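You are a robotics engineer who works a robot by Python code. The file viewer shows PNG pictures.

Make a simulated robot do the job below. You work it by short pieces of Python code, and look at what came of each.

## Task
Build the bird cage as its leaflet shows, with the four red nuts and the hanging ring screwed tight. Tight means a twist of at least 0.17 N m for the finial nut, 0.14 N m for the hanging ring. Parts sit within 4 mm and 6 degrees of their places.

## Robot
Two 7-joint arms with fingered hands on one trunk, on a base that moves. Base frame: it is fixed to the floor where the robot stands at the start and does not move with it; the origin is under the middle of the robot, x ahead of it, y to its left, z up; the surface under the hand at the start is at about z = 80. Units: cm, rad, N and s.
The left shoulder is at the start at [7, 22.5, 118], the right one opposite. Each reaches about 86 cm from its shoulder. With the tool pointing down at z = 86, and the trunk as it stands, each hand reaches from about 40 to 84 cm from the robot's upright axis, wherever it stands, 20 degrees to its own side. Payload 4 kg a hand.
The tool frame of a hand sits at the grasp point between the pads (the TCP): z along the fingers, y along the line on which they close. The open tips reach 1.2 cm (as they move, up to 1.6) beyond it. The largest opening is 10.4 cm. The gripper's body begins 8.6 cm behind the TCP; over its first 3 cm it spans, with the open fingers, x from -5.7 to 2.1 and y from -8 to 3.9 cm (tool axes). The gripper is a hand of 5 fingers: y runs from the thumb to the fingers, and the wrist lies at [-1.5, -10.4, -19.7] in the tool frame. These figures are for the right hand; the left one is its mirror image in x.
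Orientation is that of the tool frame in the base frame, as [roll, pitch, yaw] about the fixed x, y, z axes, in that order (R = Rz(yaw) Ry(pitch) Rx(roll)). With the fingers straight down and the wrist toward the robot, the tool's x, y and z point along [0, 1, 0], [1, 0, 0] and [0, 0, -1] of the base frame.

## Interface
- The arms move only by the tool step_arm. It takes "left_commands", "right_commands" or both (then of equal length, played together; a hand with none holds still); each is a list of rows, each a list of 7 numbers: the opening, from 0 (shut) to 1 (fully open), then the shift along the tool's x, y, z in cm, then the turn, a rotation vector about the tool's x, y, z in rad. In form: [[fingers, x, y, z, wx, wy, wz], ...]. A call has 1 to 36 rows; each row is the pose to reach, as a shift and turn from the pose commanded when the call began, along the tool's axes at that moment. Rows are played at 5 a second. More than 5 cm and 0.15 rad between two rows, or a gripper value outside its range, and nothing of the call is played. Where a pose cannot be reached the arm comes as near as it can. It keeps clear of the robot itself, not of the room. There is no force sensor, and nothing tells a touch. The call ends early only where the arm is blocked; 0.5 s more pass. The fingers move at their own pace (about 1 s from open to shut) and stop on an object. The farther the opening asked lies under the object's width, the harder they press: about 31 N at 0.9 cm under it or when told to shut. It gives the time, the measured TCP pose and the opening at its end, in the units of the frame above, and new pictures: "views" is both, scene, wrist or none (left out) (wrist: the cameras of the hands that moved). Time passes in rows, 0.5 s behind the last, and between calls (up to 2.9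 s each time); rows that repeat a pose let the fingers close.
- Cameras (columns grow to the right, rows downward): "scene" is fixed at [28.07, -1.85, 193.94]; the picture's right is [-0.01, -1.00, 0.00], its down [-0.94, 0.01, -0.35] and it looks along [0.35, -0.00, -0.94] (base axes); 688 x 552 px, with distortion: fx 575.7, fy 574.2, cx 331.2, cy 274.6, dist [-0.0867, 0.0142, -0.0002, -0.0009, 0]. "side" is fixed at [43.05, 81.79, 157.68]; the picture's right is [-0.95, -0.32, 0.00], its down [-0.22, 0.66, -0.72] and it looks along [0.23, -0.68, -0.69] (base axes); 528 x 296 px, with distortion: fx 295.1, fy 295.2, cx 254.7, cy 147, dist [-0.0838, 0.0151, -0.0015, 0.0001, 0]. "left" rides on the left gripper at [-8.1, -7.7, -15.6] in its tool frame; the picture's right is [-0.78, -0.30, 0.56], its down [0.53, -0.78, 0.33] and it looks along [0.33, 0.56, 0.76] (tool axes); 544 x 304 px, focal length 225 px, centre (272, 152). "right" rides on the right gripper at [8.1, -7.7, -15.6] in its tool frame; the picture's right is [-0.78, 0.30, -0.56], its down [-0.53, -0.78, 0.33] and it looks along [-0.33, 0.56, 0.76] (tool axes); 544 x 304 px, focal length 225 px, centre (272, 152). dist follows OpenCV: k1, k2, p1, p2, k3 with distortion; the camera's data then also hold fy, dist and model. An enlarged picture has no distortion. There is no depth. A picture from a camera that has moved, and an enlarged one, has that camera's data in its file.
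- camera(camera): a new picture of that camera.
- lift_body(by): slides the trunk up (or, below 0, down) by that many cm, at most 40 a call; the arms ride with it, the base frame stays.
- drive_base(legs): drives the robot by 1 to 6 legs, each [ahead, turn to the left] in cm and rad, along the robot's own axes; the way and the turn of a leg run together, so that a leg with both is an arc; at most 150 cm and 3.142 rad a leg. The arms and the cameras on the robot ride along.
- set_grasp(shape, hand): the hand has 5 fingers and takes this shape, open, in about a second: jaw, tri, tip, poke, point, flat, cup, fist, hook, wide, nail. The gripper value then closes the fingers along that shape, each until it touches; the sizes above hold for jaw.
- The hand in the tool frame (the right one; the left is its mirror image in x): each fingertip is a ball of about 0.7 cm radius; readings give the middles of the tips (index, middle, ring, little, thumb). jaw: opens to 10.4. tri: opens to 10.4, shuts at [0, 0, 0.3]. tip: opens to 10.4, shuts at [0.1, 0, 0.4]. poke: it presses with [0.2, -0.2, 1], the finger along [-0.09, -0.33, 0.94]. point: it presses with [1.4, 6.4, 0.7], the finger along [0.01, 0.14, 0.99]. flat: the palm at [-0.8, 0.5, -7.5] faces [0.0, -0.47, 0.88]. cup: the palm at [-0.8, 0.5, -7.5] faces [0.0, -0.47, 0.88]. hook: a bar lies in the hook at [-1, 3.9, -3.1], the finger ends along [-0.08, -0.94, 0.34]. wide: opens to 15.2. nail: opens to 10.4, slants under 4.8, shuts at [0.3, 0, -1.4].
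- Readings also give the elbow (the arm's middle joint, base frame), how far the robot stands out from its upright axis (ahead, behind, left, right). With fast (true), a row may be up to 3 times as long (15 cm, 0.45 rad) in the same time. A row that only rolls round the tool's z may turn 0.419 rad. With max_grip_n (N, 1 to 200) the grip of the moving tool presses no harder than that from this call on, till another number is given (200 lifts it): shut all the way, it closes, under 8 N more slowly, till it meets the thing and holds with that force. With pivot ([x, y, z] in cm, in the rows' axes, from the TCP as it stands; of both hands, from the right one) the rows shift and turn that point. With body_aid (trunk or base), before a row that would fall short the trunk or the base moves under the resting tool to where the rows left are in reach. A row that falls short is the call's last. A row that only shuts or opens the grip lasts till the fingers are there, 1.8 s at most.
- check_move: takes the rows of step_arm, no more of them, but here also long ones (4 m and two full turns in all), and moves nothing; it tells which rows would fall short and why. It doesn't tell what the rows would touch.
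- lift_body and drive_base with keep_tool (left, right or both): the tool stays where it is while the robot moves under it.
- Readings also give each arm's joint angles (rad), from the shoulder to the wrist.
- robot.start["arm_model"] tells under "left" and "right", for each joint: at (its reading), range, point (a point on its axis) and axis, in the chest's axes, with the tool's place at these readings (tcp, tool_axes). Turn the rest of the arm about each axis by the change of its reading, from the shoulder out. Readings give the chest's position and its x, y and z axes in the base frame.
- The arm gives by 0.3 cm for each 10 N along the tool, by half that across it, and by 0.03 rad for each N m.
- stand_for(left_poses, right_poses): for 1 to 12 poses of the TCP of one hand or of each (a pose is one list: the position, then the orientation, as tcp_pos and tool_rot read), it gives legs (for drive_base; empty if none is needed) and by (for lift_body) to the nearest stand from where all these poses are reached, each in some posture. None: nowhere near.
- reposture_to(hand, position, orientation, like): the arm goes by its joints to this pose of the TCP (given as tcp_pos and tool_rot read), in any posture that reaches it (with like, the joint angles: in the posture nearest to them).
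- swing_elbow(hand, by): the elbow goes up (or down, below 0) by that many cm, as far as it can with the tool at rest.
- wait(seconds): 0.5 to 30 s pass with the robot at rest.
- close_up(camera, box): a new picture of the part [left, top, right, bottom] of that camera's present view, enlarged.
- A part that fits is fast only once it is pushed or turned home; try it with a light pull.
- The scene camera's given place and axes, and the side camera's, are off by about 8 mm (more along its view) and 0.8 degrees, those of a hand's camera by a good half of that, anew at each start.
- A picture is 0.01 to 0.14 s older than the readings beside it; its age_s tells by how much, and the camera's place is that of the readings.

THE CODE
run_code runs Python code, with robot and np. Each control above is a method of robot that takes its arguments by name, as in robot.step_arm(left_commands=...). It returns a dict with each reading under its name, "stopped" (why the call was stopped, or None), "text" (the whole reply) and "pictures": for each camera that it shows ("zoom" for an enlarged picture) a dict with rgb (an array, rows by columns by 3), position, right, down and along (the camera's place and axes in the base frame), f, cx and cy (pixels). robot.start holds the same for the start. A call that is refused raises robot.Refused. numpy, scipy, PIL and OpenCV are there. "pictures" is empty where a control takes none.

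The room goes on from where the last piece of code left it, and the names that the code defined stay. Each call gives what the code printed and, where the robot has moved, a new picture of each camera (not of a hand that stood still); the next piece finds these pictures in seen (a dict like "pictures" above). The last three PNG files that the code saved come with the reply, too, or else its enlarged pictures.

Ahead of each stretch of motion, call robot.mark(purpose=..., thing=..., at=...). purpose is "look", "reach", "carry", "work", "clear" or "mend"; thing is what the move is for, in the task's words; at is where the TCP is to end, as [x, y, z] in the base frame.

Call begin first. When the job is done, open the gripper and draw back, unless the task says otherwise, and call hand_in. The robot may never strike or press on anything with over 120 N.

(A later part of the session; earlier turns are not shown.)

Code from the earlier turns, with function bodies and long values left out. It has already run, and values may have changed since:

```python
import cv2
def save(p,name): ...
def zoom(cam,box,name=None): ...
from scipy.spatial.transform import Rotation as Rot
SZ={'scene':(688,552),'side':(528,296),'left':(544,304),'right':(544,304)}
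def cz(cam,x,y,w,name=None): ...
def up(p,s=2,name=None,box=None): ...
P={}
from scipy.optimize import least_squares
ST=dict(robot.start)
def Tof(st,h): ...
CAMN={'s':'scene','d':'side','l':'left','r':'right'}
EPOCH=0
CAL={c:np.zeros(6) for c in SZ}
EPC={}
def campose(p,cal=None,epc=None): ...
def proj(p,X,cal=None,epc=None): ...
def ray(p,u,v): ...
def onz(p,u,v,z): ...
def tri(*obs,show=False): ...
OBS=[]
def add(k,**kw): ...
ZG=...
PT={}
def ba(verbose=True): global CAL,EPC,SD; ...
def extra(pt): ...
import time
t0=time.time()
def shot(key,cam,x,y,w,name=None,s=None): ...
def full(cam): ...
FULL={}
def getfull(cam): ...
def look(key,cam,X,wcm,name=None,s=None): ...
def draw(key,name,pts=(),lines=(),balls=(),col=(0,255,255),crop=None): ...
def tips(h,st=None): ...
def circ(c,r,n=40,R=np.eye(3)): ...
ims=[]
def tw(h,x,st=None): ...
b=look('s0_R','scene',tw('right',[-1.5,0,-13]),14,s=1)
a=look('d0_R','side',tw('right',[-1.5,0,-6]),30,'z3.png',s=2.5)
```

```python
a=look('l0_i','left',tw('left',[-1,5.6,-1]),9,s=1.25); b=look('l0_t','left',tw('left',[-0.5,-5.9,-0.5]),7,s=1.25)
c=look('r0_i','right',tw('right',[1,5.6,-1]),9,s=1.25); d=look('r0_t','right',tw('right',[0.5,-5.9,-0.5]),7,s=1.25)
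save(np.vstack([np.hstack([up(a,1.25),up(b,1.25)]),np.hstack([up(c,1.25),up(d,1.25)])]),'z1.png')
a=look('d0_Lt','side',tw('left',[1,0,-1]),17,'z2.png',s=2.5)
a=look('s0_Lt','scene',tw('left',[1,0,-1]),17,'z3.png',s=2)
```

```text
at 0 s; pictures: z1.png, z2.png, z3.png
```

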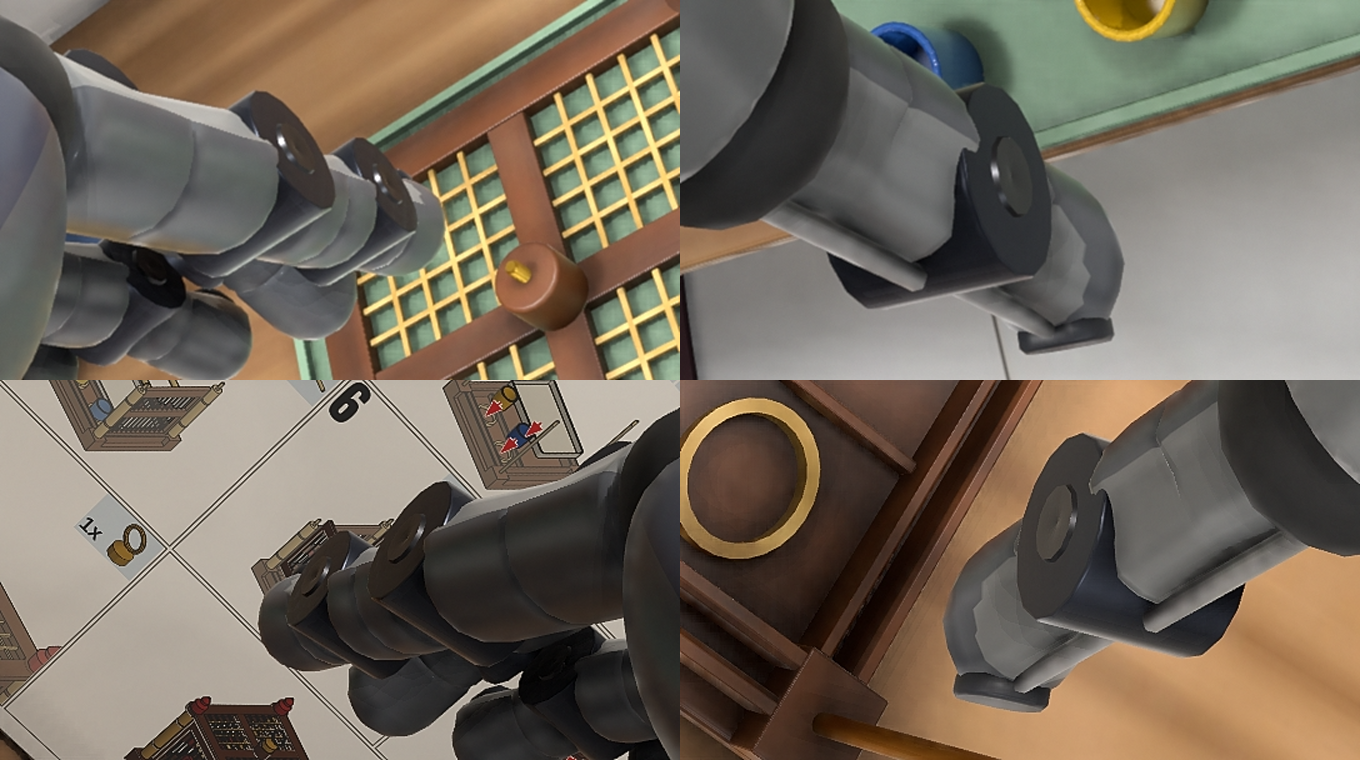

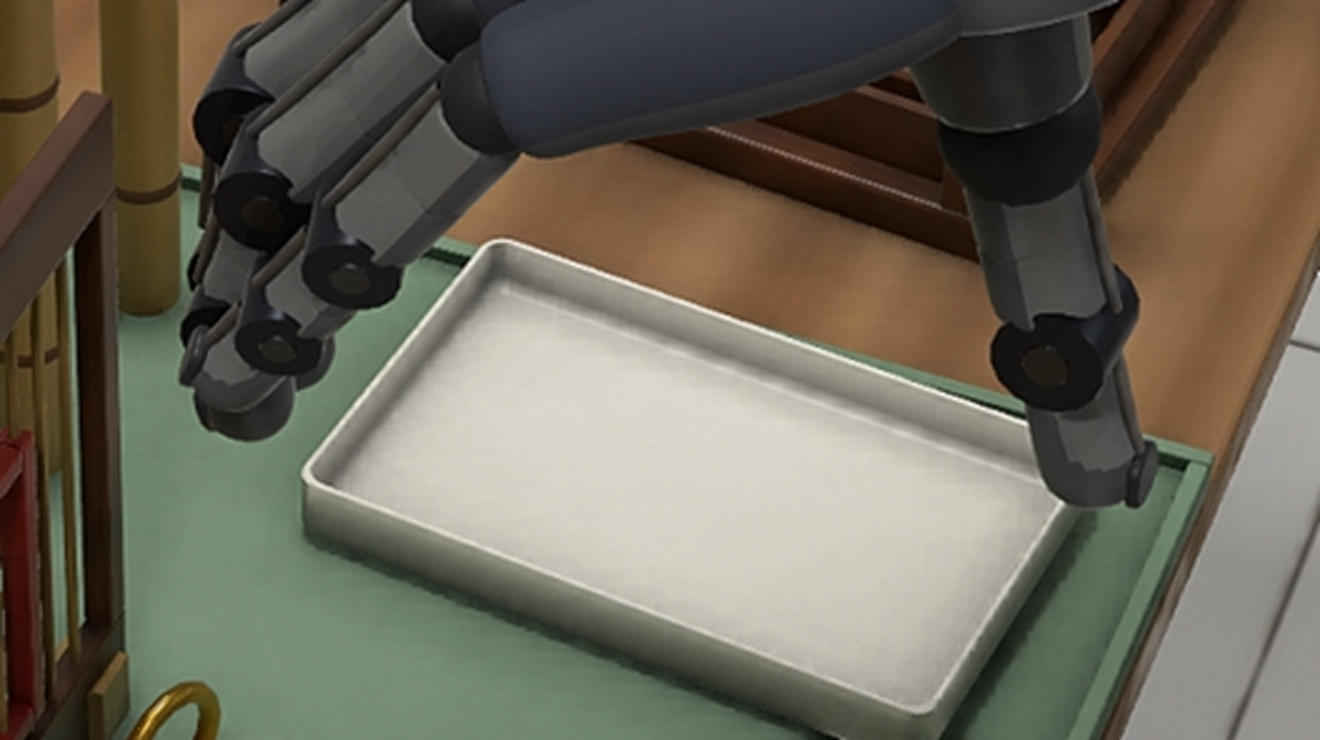

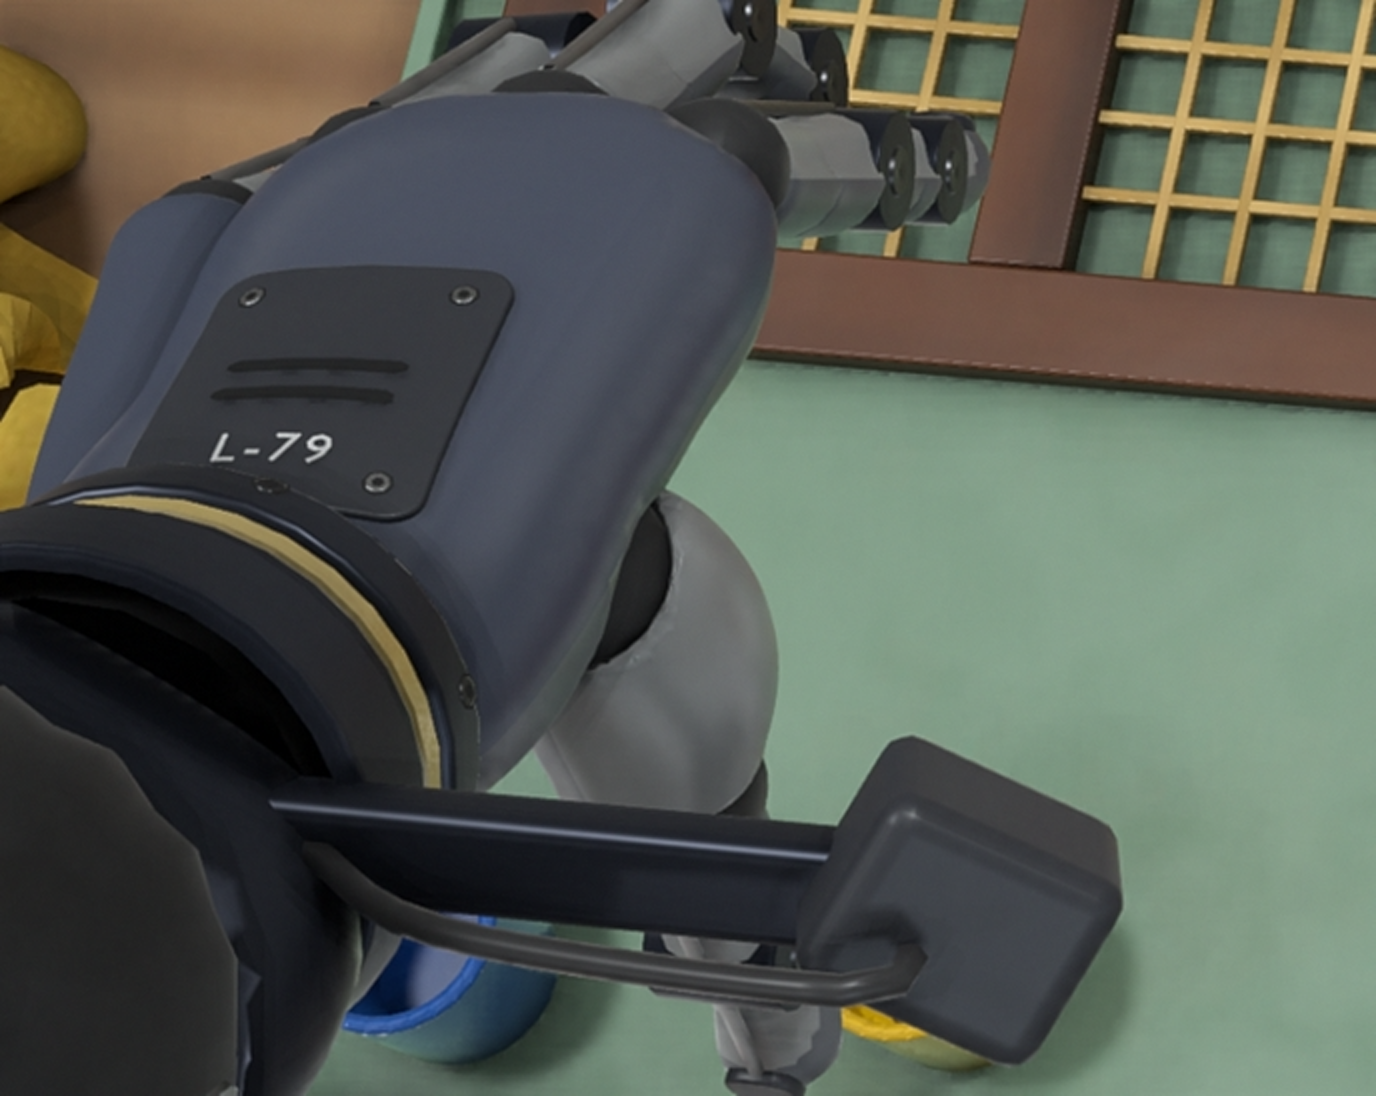

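```python
from scipy.sparse import lil_matrix
add('s0_L',L_sfi=(459,306),L_sfl=(348,307),L_sri=(414,404))
add('s0_R',R_sfi=(257,316),R_sfl=(372,315),R_sri=(285,410))
add('d0_L',L_sfl=(665,371),L_srl=(881,305),L_sfi=(711,268))
add('d0_R',R_sfi=(689,70),R_o_tip=(854,596),R_o_tcap=(845,527),R_o_idip=(410,504),R_o_ipip=(452,415))
add('l0_i',L_o_ipip=(297,148),L_o_idip=(387,183))
add('l0_t',L_o_tcap=(1014-680,176))
add('r0_i',R_o_ipip=(406,537-380),R_o_idip=(314,575-380))
add('r0_t',R_o_tcap=(1054-680,522-380))
add('s0_Lt',L_o_ipip=(899,172),L_o_idip=(954,172),L_sfi=(463,295),L_sfl=(251,297),L_sri=(377,483))
add('d0_Lt',L_o_tip=(1085,458))
HPRI={'H_o_tip':(np.array([0,-5.92,0.23]),np.array([.08,.12,.12]))}
def vname(n): return 'H_'+n[2:] if n[:2] in('L_','R_') else n
def rv2m(v):
    th=np.linalg.norm(v); K=np.array([[0,-v[2],v[1]],[v[2],0,-v[0]],[-v[1],v[0],0]])
    if th<1e-9: return np.eye(3)+K
    return np.eye(3)+np.sin(th)/th*K+(1-np.cos(th))/th**2*K@K
def nomR(p):
    if 'R0' not in p:
        R=np.array([p['right'],p['down'],p['along']]).T; U,_,Vt=np.linalg.svd(R); p['R0']=U@Vt
    return p['R0']
def toolfix(p,h,epc):
    T=p['TL' if h=='left' else 'TR']; e=epc.get((h,p['ep']))
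    if e is None: return T[:3,:3],T[:3,3],np.eye(3)
    D=rv2m(e[:3]); return D@T[:3,:3],T[:3,3]+e[3:],D
def campose(p,cal=None,epc=None):
    cal=cal or CAL; epc=EPC if epc is None else epc
    R=nomR(p); c=cal[p['cam']]
    t=np.array(p['position'])+R@c[3:6]; R=R@rv2m(c[:3])
    if p['cam'] in('left','right'):
        T=p['TL' if p['cam']=='left' else 'TR']; _,tt,D=toolfix(p,p['cam'],epc)
        R=D@R; t=tt+D@(t-T[:3,3])
    return R,t
def ba(verbose=True,iters=6):
    global CAL,EPC,SD
    names=sorted(set(vname(o[1]) for o in OBS))
    for n in names:
        if n not in PT:
            o=[(k,u,v) for k,m,u,v in OBS if vname(m)==n]
            if n[:2]=='H_':
                A=np.zeros((3,3)); b=np.zeros(3)
                for k,m,u,v in OBS:
                    if vname(m)==n:
                        t,d=ray(k,u,v); T=P[k]['TL' if m[0]=='L' else 'TR']; t=T[:3,:3].T@(t-T[:3,3]); d=T[:3,:3].T@d
                        if m[0]=='L': t[0]*=-1; d[0]*=-1
                        M=np.eye(3)-np.outer(d,d); A+=M; b+=M@t
                PT[n]=np.linalg.solve(A+1e-4*np.eye(3),b+1e-4*np.array([0,0,-8]))
            elif len(set((P[k]['cam'],P[k]['ep'] if P[k]['cam'] in('left','right') else 0) for k,_,_ in o))>1: PT[n]=tri(*o)
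            else: PT[n]=onz(*o[0],84)
    cams=list(SZ); eps=set()
    for k,n,u,v in OBS:
        p=P[k]
        if p['cam'] in('left','right'): eps.add((p['cam'],p['ep']))
        if n[:2] in('L_','R_'): eps.add(('left' if n[0]=='L' else 'right',p['ep']))
    eps=sorted(eps); ic={c:6*i for i,c in enumerate(cams)}; ie={e:24+6*i for i,e in enumerate(eps)}; o0=24+6*len(eps); ip={n:o0+3*i for i,n in enumerate(names)}
    x=np.concatenate([CAL[c] for c in cams]+[EPC.get(e,np.zeros(6)) for e in eps]+[PT[n] for n in names]); N=len(x)
    byk={}
    for o in OBS: byk.setdefault(o[0],[]).append(o)
    def unpack(x): return {c:x[i:i+6] for c,i in ic.items()},{e:x[i:i+6] for e,i in ie.items()},{n:x[i:i+3] for n,i in ip.items()}
    def rk(k,cal,epc,pt):
        p=P[k]; Xs=[]
        for o in byk[k]:
            X=pt[vname(o[1])]
            if o[1][:2] in('L_','R_'):
                R,t,_=toolfix(p,'left' if o[1][0]=='L' else 'right',epc); X=R@(X*([-1,1,1] if o[1][0]=='L' else 1))+t
            Xs.append(X)
        return (proj(p,np.array(Xs),cal,epc)-np.array([o[2:4] for o in byk[k]]))
    def rp(cal,epc,pt):
        r=[]
        for c in cams:
            s=(0.008,np.array([.4,.4,.8])) if c in('scene','side') else (0.0045,np.array([.25,.25,.5]))
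            r+=[cal[c][:3]/s[0],cal[c][3:]/s[1]]
        for e in eps: r+=[epc[e][:3]/EPS[0],epc[e][3:]/EPS[1]]
        for g in ZG:
            z=np.array([pt[n][2] for n in g if n in pt]); r.append((z-z.mean())/0.01)
        for n,(m,s) in HPRI.items(): r.append((pt[n]-m)/s)
        r.append(extra(pt)); return np.concatenate(r)
    for it in range(iters):
        U=unpack(x); H=np.eye(N)*1e-4; g=np.zeros(N); D=[]
        for k,os_ in byk.items():
            p=P[k]; e=rk(k,*U)
            sig=np.array([(4. if '_o_' in o[1] else 1.5) for o in os_]); en=np.linalg.norm(e,axis=1)/sig
            w=np.repeat(1/sig/(1+(en/2.5)**2)**.25,2)
            idx=list(range(ic[p['cam']],ic[p['cam']]+6))
            for h in('left','right'):
                if (h,p['ep']) in ie: idx+=list(range(ie[(h,p['ep'])],ie[(h,p['ep'])]+6))
            for n in set(vname(o[1]) for o in os_): idx+=list(range(ip[n],ip[n]+3))
            J=np.zeros((2*len(os_),len(idx)))
            for j,i in enumerate(idx):
                x[i]+=1e-5; J[:,j]=(rk(k,*U)-e).ravel()/1e-5; x[i]-=1e-5
            J*=w[:,None]; H[np.ix_(idx,idx)]+=J.T@J; g[idx]+=J.T@(e.ravel()*w); D+=[(k,o[1],ee) for o,ee in zip(os_,e)]
        r0=rp(*U)
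        if it==0:
            Jp=np.zeros((len(r0),N))
            for i in range(N):
                x[i]+=1e-5; Jp[:,i]=(rp(*U)-r0)/1e-5; x[i]-=1e-5
        H+=Jp.T@Jp; g+=Jp.T@r0; dx=np.linalg.solve(H,-g); x=x+dx
    cal,epc,pt=unpack(x); CAL=cal; EPC=epc; PT.update(pt); SD=unpack(np.sqrt(np.diag(np.linalg.inv(H))))
    E=np.array([np.linalg.norm(d[2]) for d in D])
    if verbose:
        print('rms',np.sqrt((E**2).mean()).round(2),'step',np.abs(dx).max().round(4),'worst',[(D[i][0],D[i][1],D[i][2].round(1).tolist()) for i in np.argsort(-E)[:6]])
        for c in cams: print(c,np.degrees(CAL[c][:3]),CAL[c][3:],' sd',np.degrees(SD[0][c][:3]),SD[0][c][3:])
        for e in eps[-40:]: 
            if e[1]>=EPOCH-1: print(e,np.degrees(EPC[e][:3]),EPC[e][3:])
EPS=(0.002,0.05)
t0=time.time(); ba(); print(time.time()-t0)
for n in sorted(PT):
    if n[0] not in 'bw': print(n,PT[n],SD[2][n])
```

```text
rms 0.82 step 0.0 worst [('d0_R', 'R_o_ipip', [1.0, 2.2]), ('s_br', 'bNR_nl', [1.1, -2.1]), ('l_roof', 'stud', [-1.0, -1.7]), ('r_b2', 'bFL_nr', [0.5, 1.8]), ('d_rods', 'leafR', [-1.4, -1.1]), ('d0_R', 'R_o_tcap', [-1.6, -0.5])]
scene [ 0.104 -0.444 -0.074] [-0.242  0.132 -0.008]  sd [0.062 0.062 0.07 ] [0.103 0.136 0.316]
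side [-0.11  -0.421  0.36 ] [ 0.293  0.113 -0.962]  sd [0.061 0.069 0.067] [0.158 0.138 0.323]
left [ 0.185 -0.189 -0.308] [-0.025 -0.322  0.901]  sd [0.13  0.124 0.116] [0.106 0.103 0.123]
right [0.206 0.121 0.318] [-0.047 -0.026 -0.313]  sd [0.118 0.112 0.111] [0.101 0.097 0.123]
('left', 0) [ 0.005 -0.036  0.053] [ 0.017 -0.01  -0.047]
('right', 0) [ 0.041 -0.079 -0.037] [-0.01   0.004  0.047]
1.1230921745300293
H_o_idip [ 1.577  5.057 -1.23 ] [0.098 0.128 0.148]
H_o_ipip [ 1.775  4.189 -3.605] [0.097 0.126 0.143]
H_o_tcap [ 1.161 -5.494 -1.905] [0.117 0.111 0.171]
H_o_tip [ 0.019 -5.956  0.232] [0.072 0.1   0.108]
H_sfi [  0.004  -0.144 -11.461] [0.089 0.107 0.122]
H_sfl [ -2.428  -0.138 -11.457] [0.097 0.107 0.124]
H_sri [  0.017  -2.844 -12.909] [0.123 0.127 0.24 ]
H_srl [  1.776  -2.133 -10.156] [82.147 12.249 55.694]
cupY [54.559 39.521 83.988] [0.127 0.135 0.188]
hFL [86.449 47.625 81.68 ] [0.194 0.165 0.186]
hFR [84.632 28.747 81.68 ] [0.189 0.119 0.186]
hNL [67.59  49.475 81.681] [0.148 0.169 0.186]
hNR [65.739 30.606 81.68 ] [0.137 0.103 0.186]
leafL [ 80.079 -13.299  80.531] [0.181 0.098 0.223]
leafR [ 71.485 -54.274  80.53 ] [0.172 0.245 0.223]
mat [83.423 -7.432 81.268] [0.178 0.085 0.195]
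nA [67.74  25.836 84.692] [0.141 0.09  0.174]
nB [54.441 22.637 84.691] [0.121 0.079 0.174]
nC [52.74  28.184 84.69 ] [0.121 0.095 0.174]
nD [51.516 13.193 84.691] [0.121 0.061 0.175]
pFL [80.028  3.866 95.995] [0.161 0.058 0.148]
pFR [79.408 -2.575 95.995] [0.16  0.066 0.149]
pNL [73.584  4.509 95.995] [0.145 0.053 0.148]
pNR [72.957 -1.947 95.994] [0.144 0.06  0.148]
rFL [ 71.755 -15.473 100.568] [0.146 0.094 0.145]
rFR [ 67.984 -34.041 100.568] [0.145 0.158 0.146]
rNL [ 53.181 -11.701 100.57 ] [0.118 0.077 0.146]
rNR [ 49.396 -30.303 100.569] [0.126 0.142 0.146]
ringL [ 55.973 -17.818  82.674] [0.147 0.115 0.438]
ringR [ 54.393 -25.621  82.674] [0.158 0.155 0.438]
stud [76.104 39.104 84.83 ] [0.163 0.133 0.184]
at 0 s; pictures: none, as the robot has not moved
```

```python
def Rz(a): return Rot.from_euler('z',a).as_matrix()
def cageframe():
    global CC,CY,CR
    r={c:PT['r'+c] for c in('NL','FL','FR','NR')}; CC=np.mean(list(r.values()),0); CC[2]=0
    v=(r['FL']-r['NL'])+(r['FR']-r['NR']); w=(r['FL']-r['FR'])+(r['NL']-r['NR'])
    CY=(np.arctan2(v[1],v[0])+np.arctan2(-w[0],w[1]))/2; CR=Rz(CY); print('cage',CC,np.degrees(CY),np.linalg.norm(v)/2,np.linalg.norm(w)/2,'ztip',r['NL'][2],'zblock',PT['bNL_fl'][2])
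cageframe()
def cw(a,b=None,z=None): return CC+CR@np.array([a,b,z] if b is not None else a,float)
def cl(X): return CR.T@(np.array(X)-CC)
def vert(k,u,v,X):
    t,d=ray(k,u,v); s=((np.array(X)[:2]-t[:2])@d[:2])/(d[:2]@d[:2]); Y=t+s*d; return Y[2],np.linalg.norm(Y[:2]-np.array(X)[:2])
print('ringL',cl(PT['ringL']),'ringR',cl(PT['ringR']))
print('floor z from block foot', vert('r_b2',337,593,PT['bFL_nl']), vert('s_bf',347,662,PT['bFL_nl']), vert('r_b3',294,541,PT['bNR_nl']))
print('table z', vert('s_br',735,967,PT['bNR_nr']), vert('s_bl',222,790,PT['bNL_nl']))
print('left groove wall ends', cl(tri(('s_bf',403,633),('r_b2',409,592),show=1)),cl(tri(('s_bf',427,637),('r_b2',426,607),show=1)),cl(tri(('s_bf',476,646),('r_b2',472,646),show=1)),cl(tri(('s_bf',502,651),('r_b2',491,662),show=1)))
print('divider', cl(tri(('s_bl',471,297),('r_b1',838,30),show=1)),cl(tri(('s_bl',469,316),('r_b1',823,44),show=1)))
print('front groove',cl(tri(('s_bl',431,629),('r_b1',524,386),show=1)),cl(tri(('s_bl',428,650),('r_b1',504,406),show=1)),cl(tri(('s_bl',419,708),('r_b1',438,478),show=1)),cl(tri(('s_bl',416,732),('r_b1',416,502),show=1)))
zr=PT['ringL'][2]
print('ring dia',np.linalg.norm(onz('s_bl',560,523,zr)-onz('s_bl',822,523,zr)),np.linalg.norm(onz('s_bl',585,523,zr)-onz('s_bl',797,523,zr)))
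print('post dia',np.linalg.norm(onz('s_posts',863,527,96)-onz('s_posts',982,527,96)),'hole',np.linalg.norm(onz('s_posts',898.5,527,96)-onz('s_posts',945.5,527,96)))
print('rod dia',np.linalg.norm(onz('r_b1',482,186,100.4)-onz('r_b1',559,186,100.4)),'flat',np.linalg.norm(onz('r_b1',491,186,100.57)-onz('r_b1',549,186,100.57)))
print('mat z',vert('s_posts',923,882,PT['pNR']),vert('r_posts',448,607,PT['pNL']))
print('panel bottom',tri(('s_pan',1147,1046),('l_pan',1098,662),show=1),PT['w1_fr'],PT['w1_fl'])
print('panel thick',onz('s_pan',1053,702,PT['w1_fr'][2])-onz('s_pan',1050,734,PT['w1_fr'][2]))
tc=tri(('s_tray',645,99),('l_tray',752,240),('r_tray',622,19),show=1); print('tray corner',tc)
print('tray wall',vert('d0_Lt',304,528,tri(('s_tray',645,99),('d0_Lt',304,474),show=1)),tri(('s_tray',645,99),('d0_Lt',304,474)))
zc=PT['cupY'][2]; print('cup blue',onz('d_cups',578,634,zc),'dia',np.linalg.norm(onz('d_cups',614,408,zc)-onz('d_cups',715,408,zc)),np.linalg.norm(onz('l_cups',443,450,zc)-onz('l_cups',443,611,zc)))
print('nut dia',np.linalg.norm(onz('s_nuts',1031,960,82.7)-onz('s_nuts',1163,960,82.7)))
print('roof hole',np.linalg.norm(onz('s_nuts',228,269,81.68)-onz('s_nuts',272,269,81.68)), 'knob',np.linalg.norm(onz('s_roof',562,490,84)-onz('s_roof',697,490,84)))
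print('perch',onz('s_nuts',274,378,81.6),onz('s_nuts',1118,447,81.6),onz('s_nuts',237,573,81.6),onz('s_nuts',1091,644,81.6),np.linalg.norm(onz('s_nuts',700,381,81.6)-onz('s_nuts',697,443,81.6)))
```

```text
cage [ 60.579 -22.88    0.   ] -11.458722256437156 18.957013092615682 18.96511518696189 ztip 100.56969664925215 zblock 83.46549122083634
ringL [-5.52   4.045 82.674] ringR [-5.518 -3.915 82.674]
floor z from block foot (np.float64(81.553740381844), np.float64(0.0386304063982482)) (np.float64(81.53481649365467), np.float64(0.03280523747760932)) (np.float64(81.57131310572595), np.float64(0.0007976286169343541))
table z (np.float64(80.30473457697488), np.float64(0.020263547770381467)) (np.float64(80.33287823508198), np.float64(0.032519495683098934))
  miss [0.015, 0.015]
  miss [0.012, 0.012]
  miss [0.031, 0.031]
  miss [0.007, 0.007]
left groove wall ends [ 8.241 10.017 82.988] [ 8.093  9.633 83.324] [ 8.28   8.718 82.907] [ 8.069  8.307 83.382]
  miss [0.013, 0.013]
  miss [0.021, 0.021]
divider [-2.136  8.182 82.019] [-2.35   8.171 81.684]
  miss [0.017, 0.017]
  miss [0.001, 0.001]
  miss [0.015, 0.015]
  miss [0.003, 0.003]
front groove [-8.246  8.024 83.127] [-8.527  8.017 82.828] [-9.656  8.03  83.371] [-9.969  8.007 82.991]
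ring dia 4.380732549824571 3.5447148656096568
post dia 1.8645247672422187 hole 0.7364097413160603
rod dia 0.5669219554968994 flat 0.4245239764118495
mat z (np.float64(80.96967454828564), np.float64(0.005645394558673063)) (np.float64(81.01378103768724), np.float64(0.039668943249008555))
  miss [0.039, 0.039]
panel bottom [69.017 10.971 80.857] [69.503 10.949 97.779] [71.065 26.749 97.781]
panel thick [ 0.632 -0.034  0.   ]
  miss [0.032, 0.014, 0.022]
tray corner [66.512  5.026 82.713]
  miss [0.034, 0.034]
tray wall (np.float64(81.01766893155154), np.float64(0.014618482990390352)) [66.54   5.056 82.73 ]
cup blue [54.774 48.382 83.988] dia 3.5646049582454893 3.5883530575801723
nut dia 2.4895381105515355
roof hole 0.8751908061102428 knob 2.7413706234601585
perch [63.5   29.963 81.6  ] [61.91  13.246 81.6  ] [59.525 30.349 81.6  ] [57.933 13.631 81.6  ] 1.2745818751096845
at 0 s; pictures: none, as the robot has not moved
```

```python
a=look('d_cy','side',PT['cupY']-[0,0,1.5],8,s=2.5); 
draw('d_cy','z1.png',lines=[circ(PT['cupY'],1.78),circ([*PT['cupY'][:2],80.98],1.7)])
a=look('r_g','right',cw(7.5,8.7,82.5),6,'z2.png',s=2.5)
a=look('r_g2','right',cw(-7.5,-6,82.5),6,'z3.png',s=2.5)
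```

```text
at 0 s; pictures: z1.png, z2.png, z3.png
```

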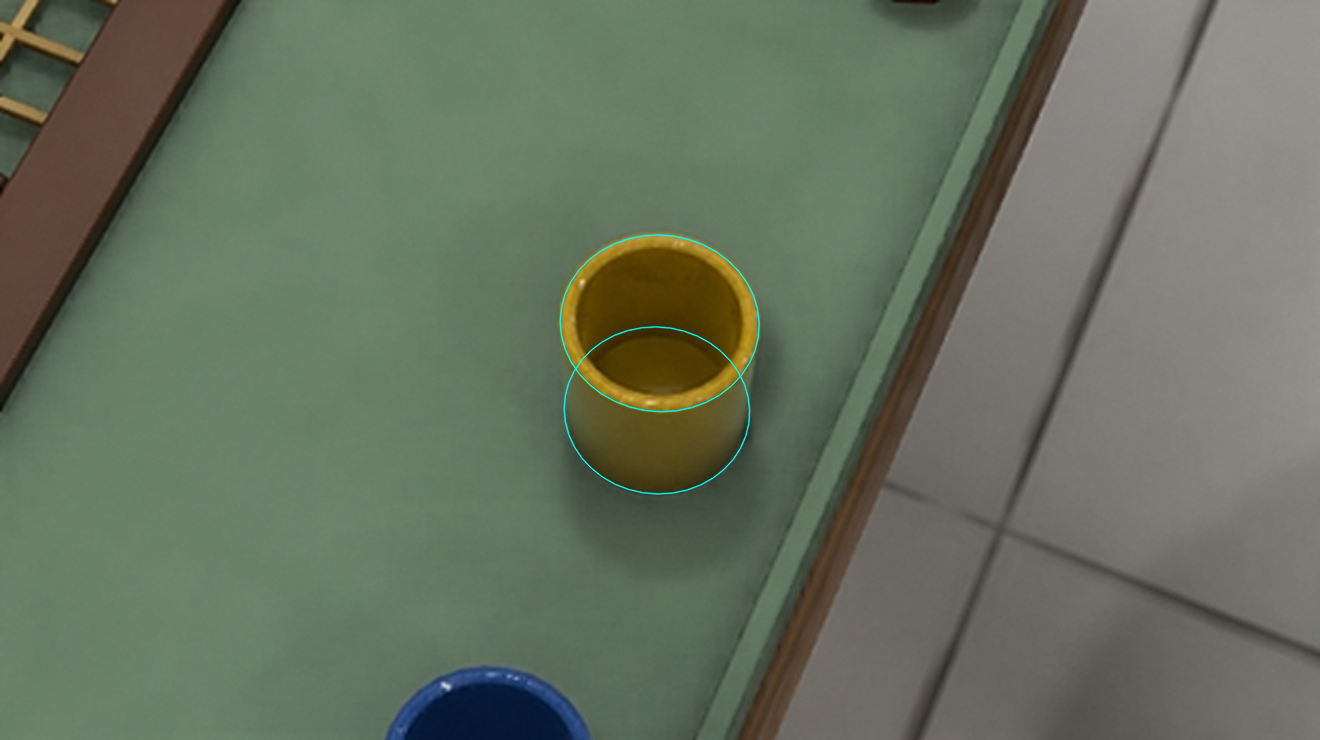

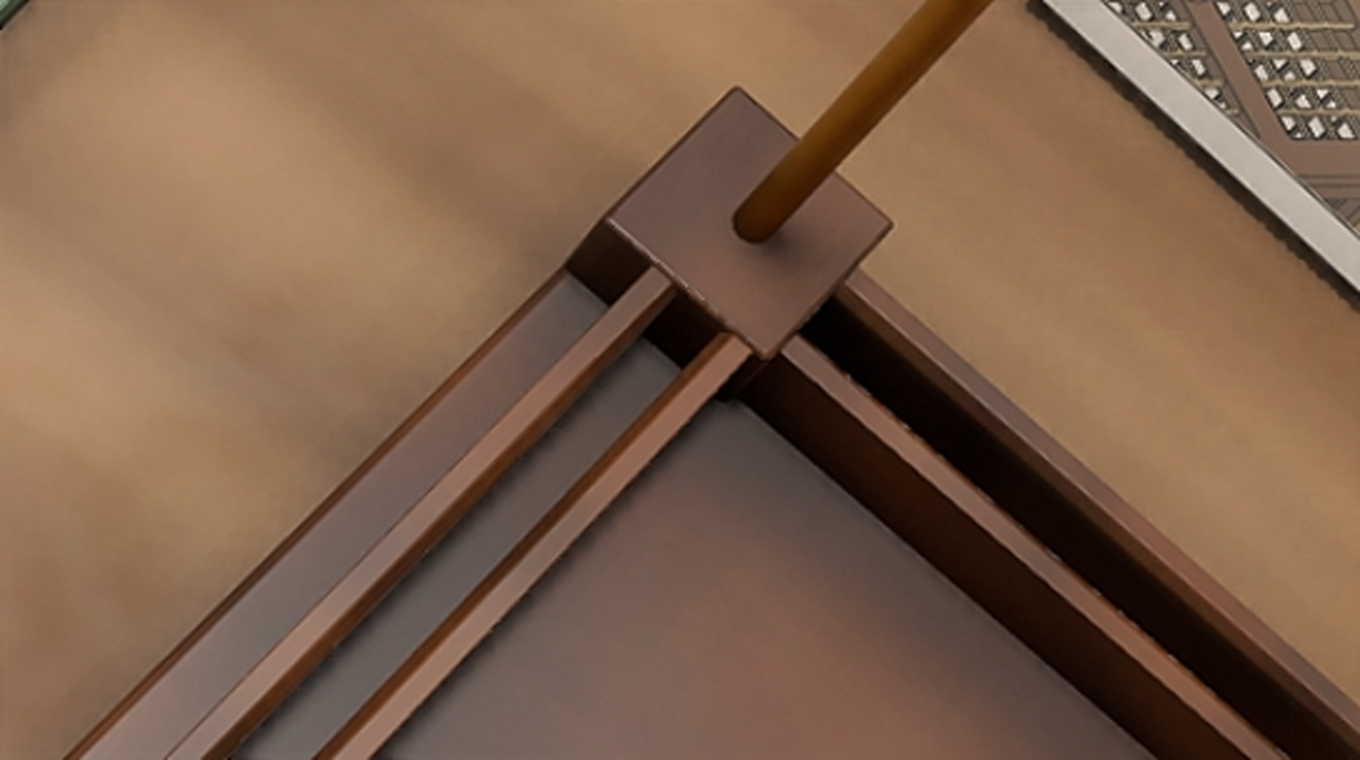

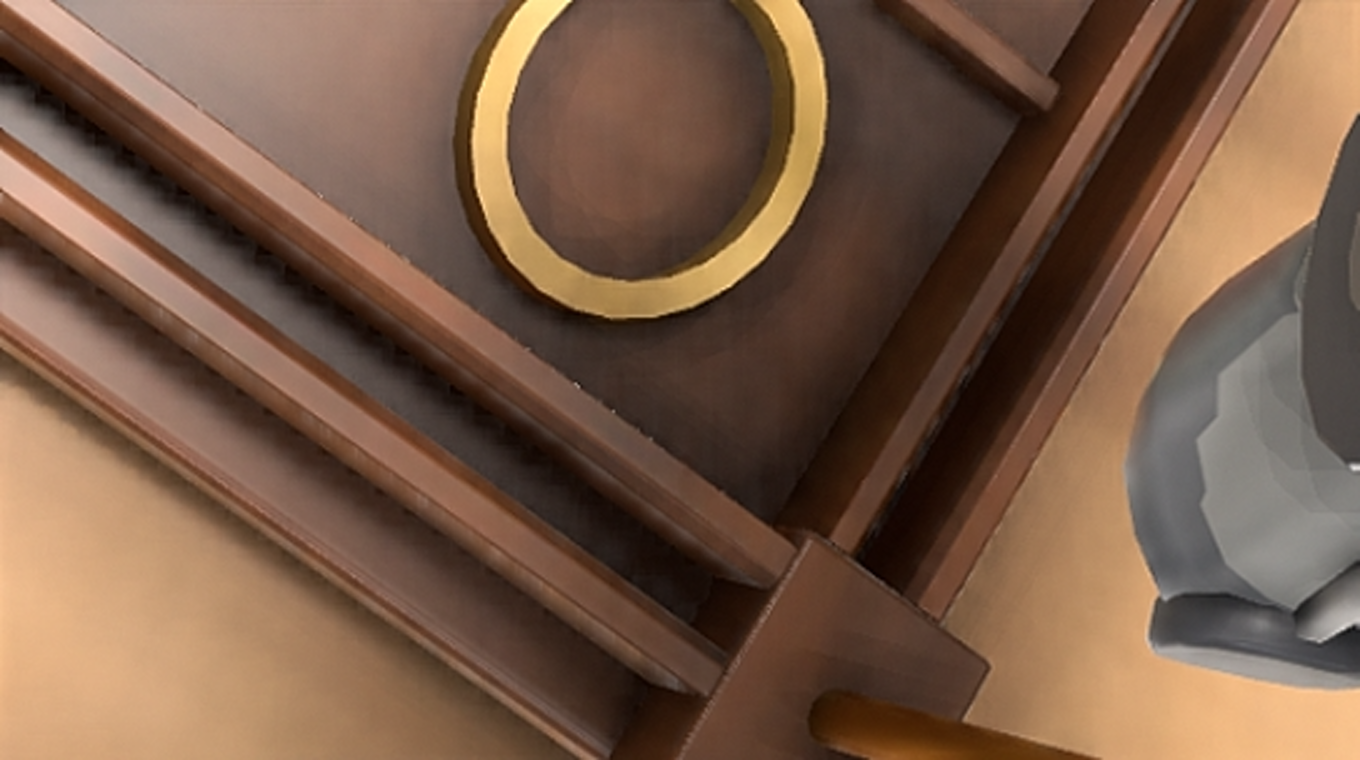

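```python
def rect(k,O,ex,ey,nx,ny,res,grid=None):
    # picture k resampled on a plane: O top-left, ex right, ey down, res cm/px
    p=P[k] if isinstance(k,str) else k
    u,v=np.meshgrid((np.arange(nx)+.5)*res,(np.arange(ny)+.5)*res)
    X=np.array(O)+u[...,None]*np.array(ex)+v[...,None]*np.array(ey)
    uv=proj(p,X)/p['s']-.5
    im=cv2.remap(p['rgb'],uv[...,0].astype('f4'),uv[...,1].astype('f4'),cv2.INTER_CUBIC)
    return im
def gam(im,g=0.6): return (255*(im/255.)**g).astype('u1')
def strip(k,side,along,z):
    # across-groove strip; horizontal axis = distance from cage centre 7.0..11.5
    n={'L':[0,1,0],'R':[0,-1,0],'F':[-1,0,0],'B':[1,0,0]}[side]; n=np.array(n,float); t=np.array([0,1,0.]) if side in'FB' else np.array([1.,0,0])
    O=cw(n*7+t*(along-.15)+[0,0,z]); return gam(rect(k,O,CR@n,CR@t,1350,90,1/300))
rows=[strip('r_g','L',6,83.2),strip('s_bf','L',6,83.2),strip('r_g2','R',-6.5,83.2),strip('s_br','R',-6.5,83.2),strip('r_g','B',6,83.2),strip('s_bf','B',6,83.2),strip('r_g2','F',-6,83.2),strip('s_br','F',-6,83.2),strip('d0_L','R',6,83.2)]
im=np.vstack(rows).copy()
for i in range(0,46):
    for j in range(len(rows)): cv2.line(im,(i*30,j*90),(i*30,j*90+(22 if i%5==0 else 8)),(0,255,255),1)
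    if i%5==0: cv2.putText(im,'%.1f'%(7+i/10),(i*30+2,38),0,.5,(255,255,0),1)
save(im,'z1.png')
```

```text
at 0 s; pictures: z1.png
```

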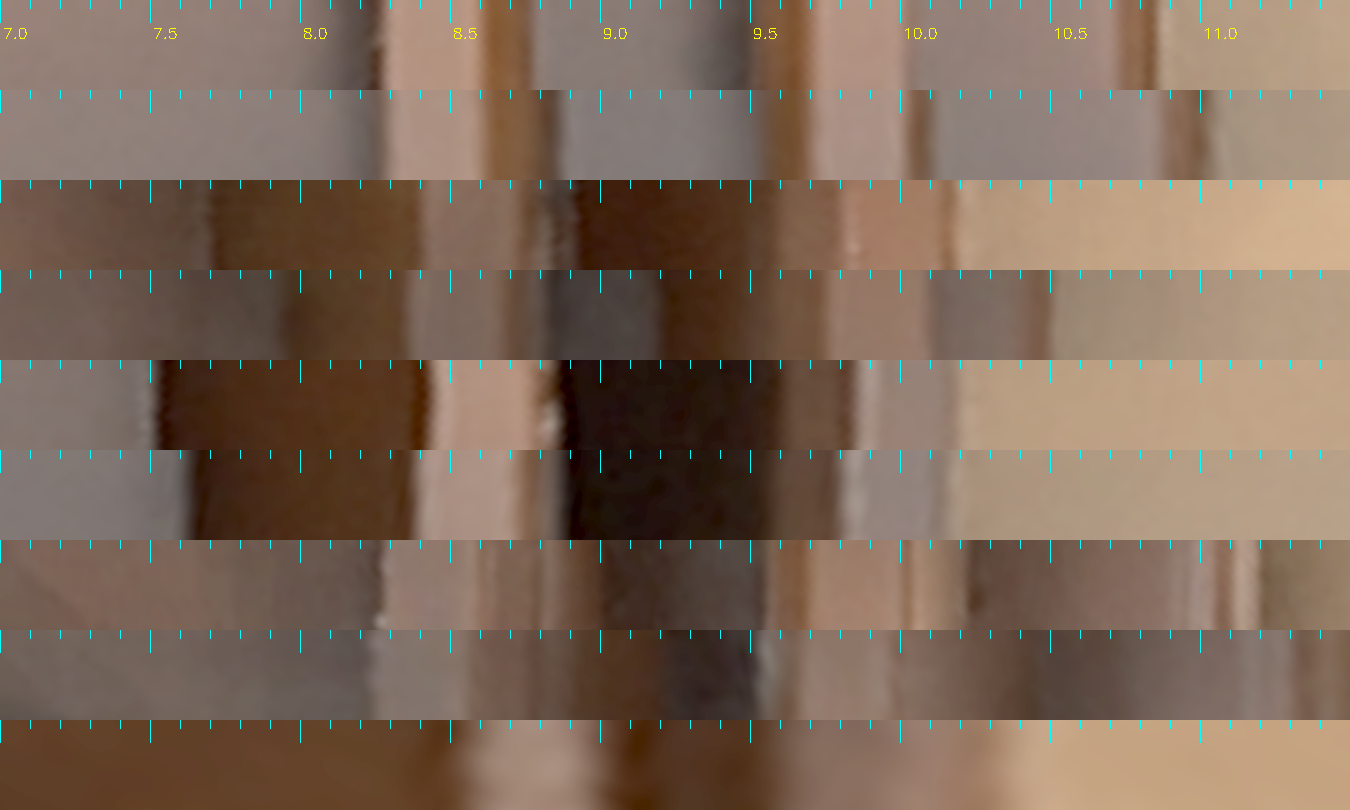

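```python
def edgefit(k,A,B,z,halfw=0.4,sign=1,n=30,ch=None):
    # strongest edge of given sign (brightness rising to the left of A->B) near the segment, on plane z; returns point, direction
    A=np.array([*A[:2],z]);B=np.array([*B[:2],z]); d=(B-A); L=np.linalg.norm(d); d/=L; nn=np.array([-d[1],d[0],0]); res=0.01
    im=rect(k,A-nn*halfw,nn,d,int(2*halfw/res),int(L/res),res).astype(float)
    g=im.mean(2) if ch is None else im@np.array(ch,float)
    m=g.shape[0]//n; g=g[:m*n].reshape(n,m,-1).mean(1); g=cv2.GaussianBlur(g,(9,1),1.5); gr=np.gradient(g,axis=1)*sign
    j=gr.argmax(1); s=(np.arange(n)+.5)*m*res; o=(j+.5)*res-halfw
    c=np.polyfit(s,o,1); ok=np.abs(np.polyval(c,s)-o)<0.04
    if ok.sum()>4: c=np.polyfit(s[ok],o[ok],1)
    M=A+d*L/2+nn*np.polyval(c,L/2); dd=d+nn*c[0]
    return M,dd/np.linalg.norm(dd),int(ok.sum())
zt=82.72
c4=[onz('s_tray',u,v,zt) for u,v in[(643,90),(1146,172),(1004,972),(474,882)]]
E=[]
for i in range(4):
    A,B=c4[i],c4[(i+1)%4]; M,d,n=edgefit('s_tray',A+(B-A)*.1,B-(B-A)*.1,zt,0.25,-1); E.append(M); print(M,np.degrees(np.arctan2(d[1],d[0])),n)
TRC=np.mean(E,0); print('tray centre',TRC,np.linalg.norm(E[0]-E[2]),np.linalg.norm(E[1]-E[3]))
print('divider z',vert('r_g2',1025,114,tri(('r_g2',1045,107),('s_br',653,427),show=1)),cl(tri(('r_g2',1045,107),('s_br',653,427))),cl(tri(('r_g2',1057,85),('s_br',655,409))))
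print(cl(onz('r_g2',1025,114,81.55)))
draw('s_bl','z1.png',lines=[circ(cw(-5.46,4.0,82.3),1.8),circ(cw(-5.46,-4.0,82.3),1.8),circ(cw(-5.46,-4.0,81.55),1.8),[cw(-2.1,8.3,82.15),cw(-2.1,-8.3,82.15)],[cw(-2.4,8.3,82.15),cw(-2.4,-8.3,82.15)]])
draw('r_g2','z2.png',lines=[circ(cw(-5.46,4.0,82.3),1.8),circ(cw(-5.46,-4.0,82.3),1.8),circ(cw(-5.46,-4.0,81.55),1.8),[cw(-2.1,8.3,82.15),cw(-2.1,-8.3,82.15)],[cw(-2.4,8.3,82.15),cw(-2.4,-8.3,82.15)]])
```

```text
[65.789  0.176 82.72 ] -100.95463451519262 30
[57.058 -3.332 82.72 ] 169.01568584565777 30
[50.155  3.141 82.72 ] 78.94293818324257 28
[58.872  6.661 82.72 ] -10.95064438474634 30
tray centre [57.969  1.661 82.72 ] 15.91227047709412 10.156962163972558
  miss [0.005, 0.005]
divider z (np.float64(81.75872684619162), np.float64(0.07446828353179398)) [-2.532 -8.181 82.404] [-2.202 -8.193 82.333]
[-2.541 -8.297 81.55 ]
at 0 s; pictures: z1.png, z2.png
```

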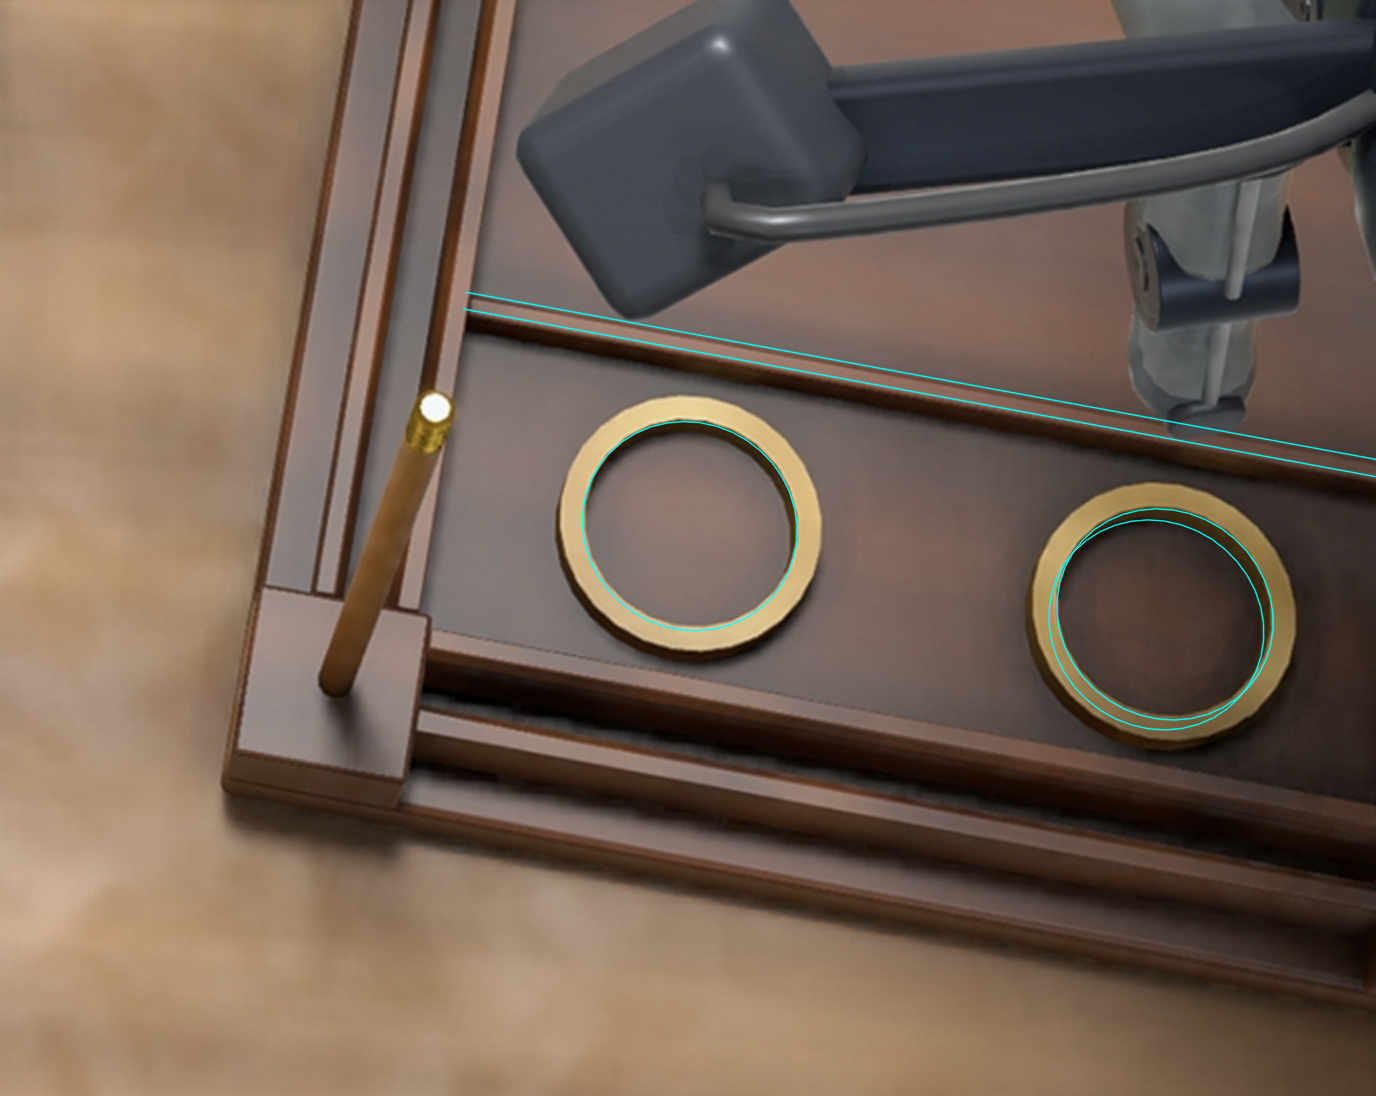

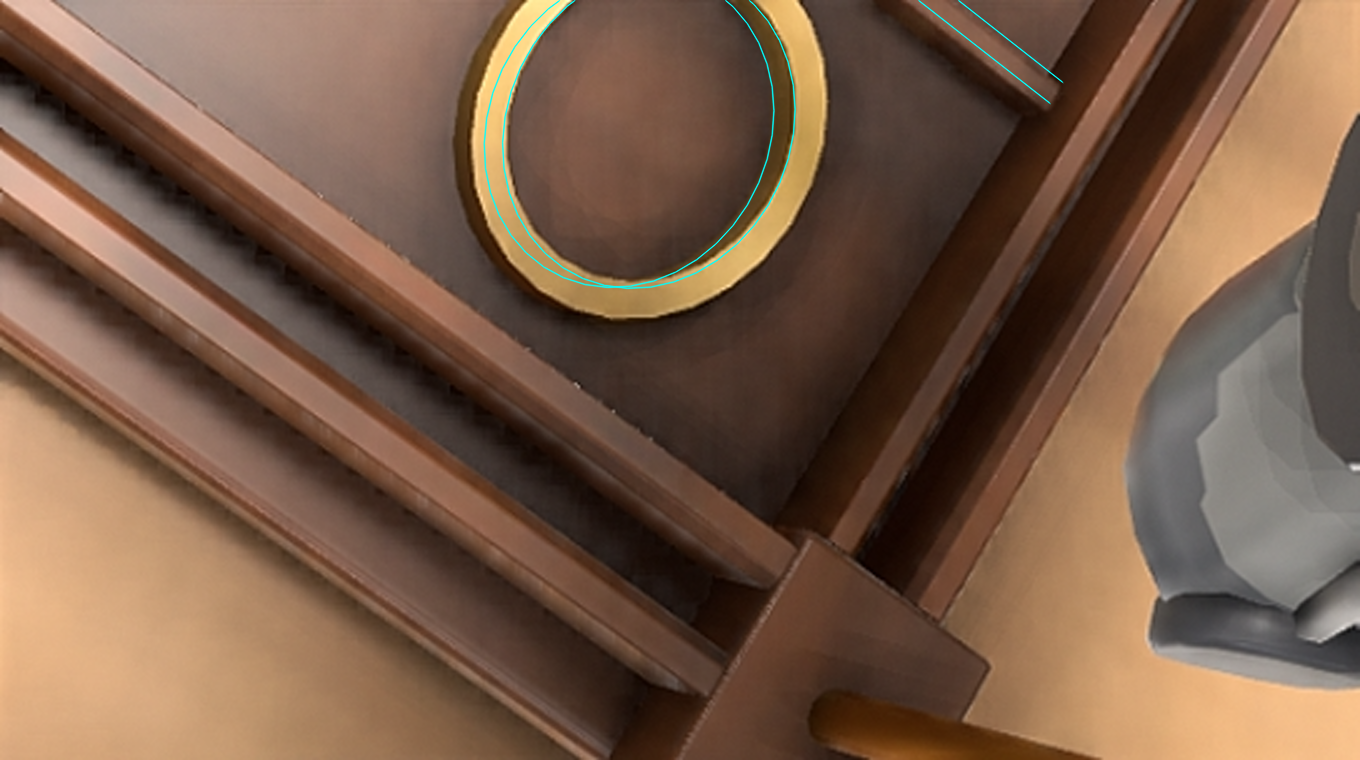

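```python
AM=robot.start['arm_model']
R0=np.array([[0,1,0],[1,0,0],[0,0,-1.]]).T
def pose(p,phi,tx=0,ty=0):
    T=np.eye(4); T[:3,:3]=Rz(np.radians(phi))@R0@rv2m(np.radians([0,ty,0]))@rv2m(np.radians([tx,0,0])); T[:3,3]=p; return T
def phiof(T): return np.degrees(np.arctan2(T[1,1],T[0,1]))
def chestT(st=None):
    st=st or ST; C=np.eye(4); C[:3,:3]=np.array(st['chest axes']).T; C[:3,3]=st['chest position']; return C
def chest(x,y,th,z=118):
    C=np.eye(4); C[:3,:3]=Rz(np.radians(th)); C[:3,3]=[x,y,z]; return C
AMn={h:dict(at=np.array(m['at']),lo=np.array(m['range'])[:,0],hi=np.array(m['range'])[:,1],pt=np.array(m['point']),ax=np.array(m['axis'])/np.linalg.norm(m['axis'],axis=1)[:,None],tcp=np.array(m['tcp']),R=np.array(m['tool_axes']).T) for h,m in AM.items()}
def fk(h,q):
    m=AMn[h]; R=np.eye(3); t=np.zeros(3); ps=[];axs=[]
    for i in range(7):
        p=R@m['pt'][i]+t; a=R@m['ax'][i]; ps.append(p); axs.append(a)
        D=rv2m(a*(q[i]-m['at'][i])); R=D@R; t=D@(t-p)+p
    return R@m['R'],R@m['tcp']+t,np.array(ps),np.array(axs)
def m2rv(R):
    c=np.clip((np.trace(R)-1)/2,-1,1); th=np.arccos(c); v=np.array([R[2,1]-R[1,2],R[0,2]-R[2,0],R[1,0]-R[0,1]])/2
    if th>3.0: return Rot.from_matrix(R).as_rotvec()
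    return v*(th/np.sin(th) if th>1e-6 else 1)
def ik(h,T,q,C,iters=60,null=0.05):
    m=AMn[h]; Tc=np.linalg.inv(C)@T; q=np.array(q,float); mid=(m['lo']+m['hi'])/2; hr=(m['hi']-m['lo'])/2
    for it in range(iters):
        R,t,ps,axs=fk(h,q); e=np.r_[(Tc[:3,3]-t)/20,m2rv(Tc[:3,:3]@R.T)]
        if np.linalg.norm(e)<1e-4 and it>8: break
        J=np.vstack([np.cross(axs,t-ps).T/20,axs.T]); u=(q-mid)/hr
        Wi=np.diag(np.clip(1.02-np.abs(u)**8,0.02,1)); Ji=Wi@J.T@np.linalg.inv(J@Wi@J.T+1e-4*np.eye(6))
        dq=Ji@e+(np.eye(7)-Ji@J)@(-null*u**5*(it<iters-15))
        dq*=min(1,0.3/np.abs(dq).max()); q=np.clip(q+dq,m['lo']+.02,m['hi']-.02)
    R,t,ps,axs=fk(h,q); err=np.linalg.norm(Tc[:3,3]-t)+20*np.linalg.norm(m2rv(Tc[:3,:3]@R.T))
    return q,err,ps@C[:3,:3].T+C[:3,3]
def ikpath(h,Ts,q,C):
    out=[]
    for T in Ts:
        q,e,ps=ik(h,T,q,C,40); out.append((q,e,ps))
    return out
def interp(A,B,n):
    rv=m2rv(B[:3,:3]@A[:3,:3].T); out=[]
    for s in np.linspace(0,1,n+1)[1:]:
        T=np.eye(4); T[:3,:3]=rv2m(rv*s)@A[:3,:3]; T[:3,3]=A[:3,3]*(1-s)+B[:3,3]*s; out.append(T)
    return out
# hand shape (right hand; spheres)
def caps(a,b,r1,r2=None,n=5):
    r2=r2 or r1; return [(np.array(a)*(1-s)+np.array(b)*s,r1*(1-s)+r2*s) for s in np.linspace(0,1,n)]
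BODY=[(np.array([8.5,-8.4,-16.6]),2.0)]+caps([7.5,-8.3,-16.4],[1.5,-7.5,-15.6],0.9,n=6)+caps([-1.4,-7.2,-15.3],[-1.5,-10.4,-19.7],3.9,4.4,4)
for x in(0.4,-1.6,-4.0): BODY+=caps([x,2.2,-8.4 if x>-3 else -8.2],[x*.8-.2,-5,-12.2],1.7,1.9,6)
def handballs(h,T,extra=()):
    m=np.array([-1,1,1]) if h=='left' else 1
    return [(T[:3,:3]@(c*m)+T[:3,3],r) for c,r in list(BODY)+list(extra)]
a=look('t','scene',tw('left',[-1,-4,-12]),28,s=2); draw('t','z1.png',balls=handballs('left',Tof(ST,'left')))
a=look('t','side',tw('left',[-1,-4,-12]),45,s=2.5); draw('t','z2.png',balls=handballs('left',Tof(ST,'left')))
zt=PT['leafL']; 
print(onz(getfull('scene'),412,102,106),onz(getfull('scene'),635,141,106),tri((getfull('scene'),412,102),(getfull('side'),211,46),show=1),tri((getfull('scene'),635,141),(getfull('side'),264,14),show=1))
print('table edge',onz(getfull('scene'),346,388,80.3),onz(getfull('scene'),580,406,80.3),onz(getfull('scene'),100,366,80.3),'back',onz(getfull('scene'),300,140,80.3),onz(getfull('scene'),100,128,80.3))
```

```text
miss [0.255, 0.255]
  miss [0.154, 0.154]
[ 95.067 -16.565 106.   ] [ 86.626 -57.39  106.   ] [ 94.777 -16.425 106.796] [ 85.961 -56.892 106.721]
table edge [46.632 -3.903 80.3  ] [ 42.251 -50.108  80.3  ] [51.254 45.753 80.3  ] back [104.14   5.79  80.3 ] [108.637  53.694  80.3  ]
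at 0 s; pictures: z1.png, z2.png
```

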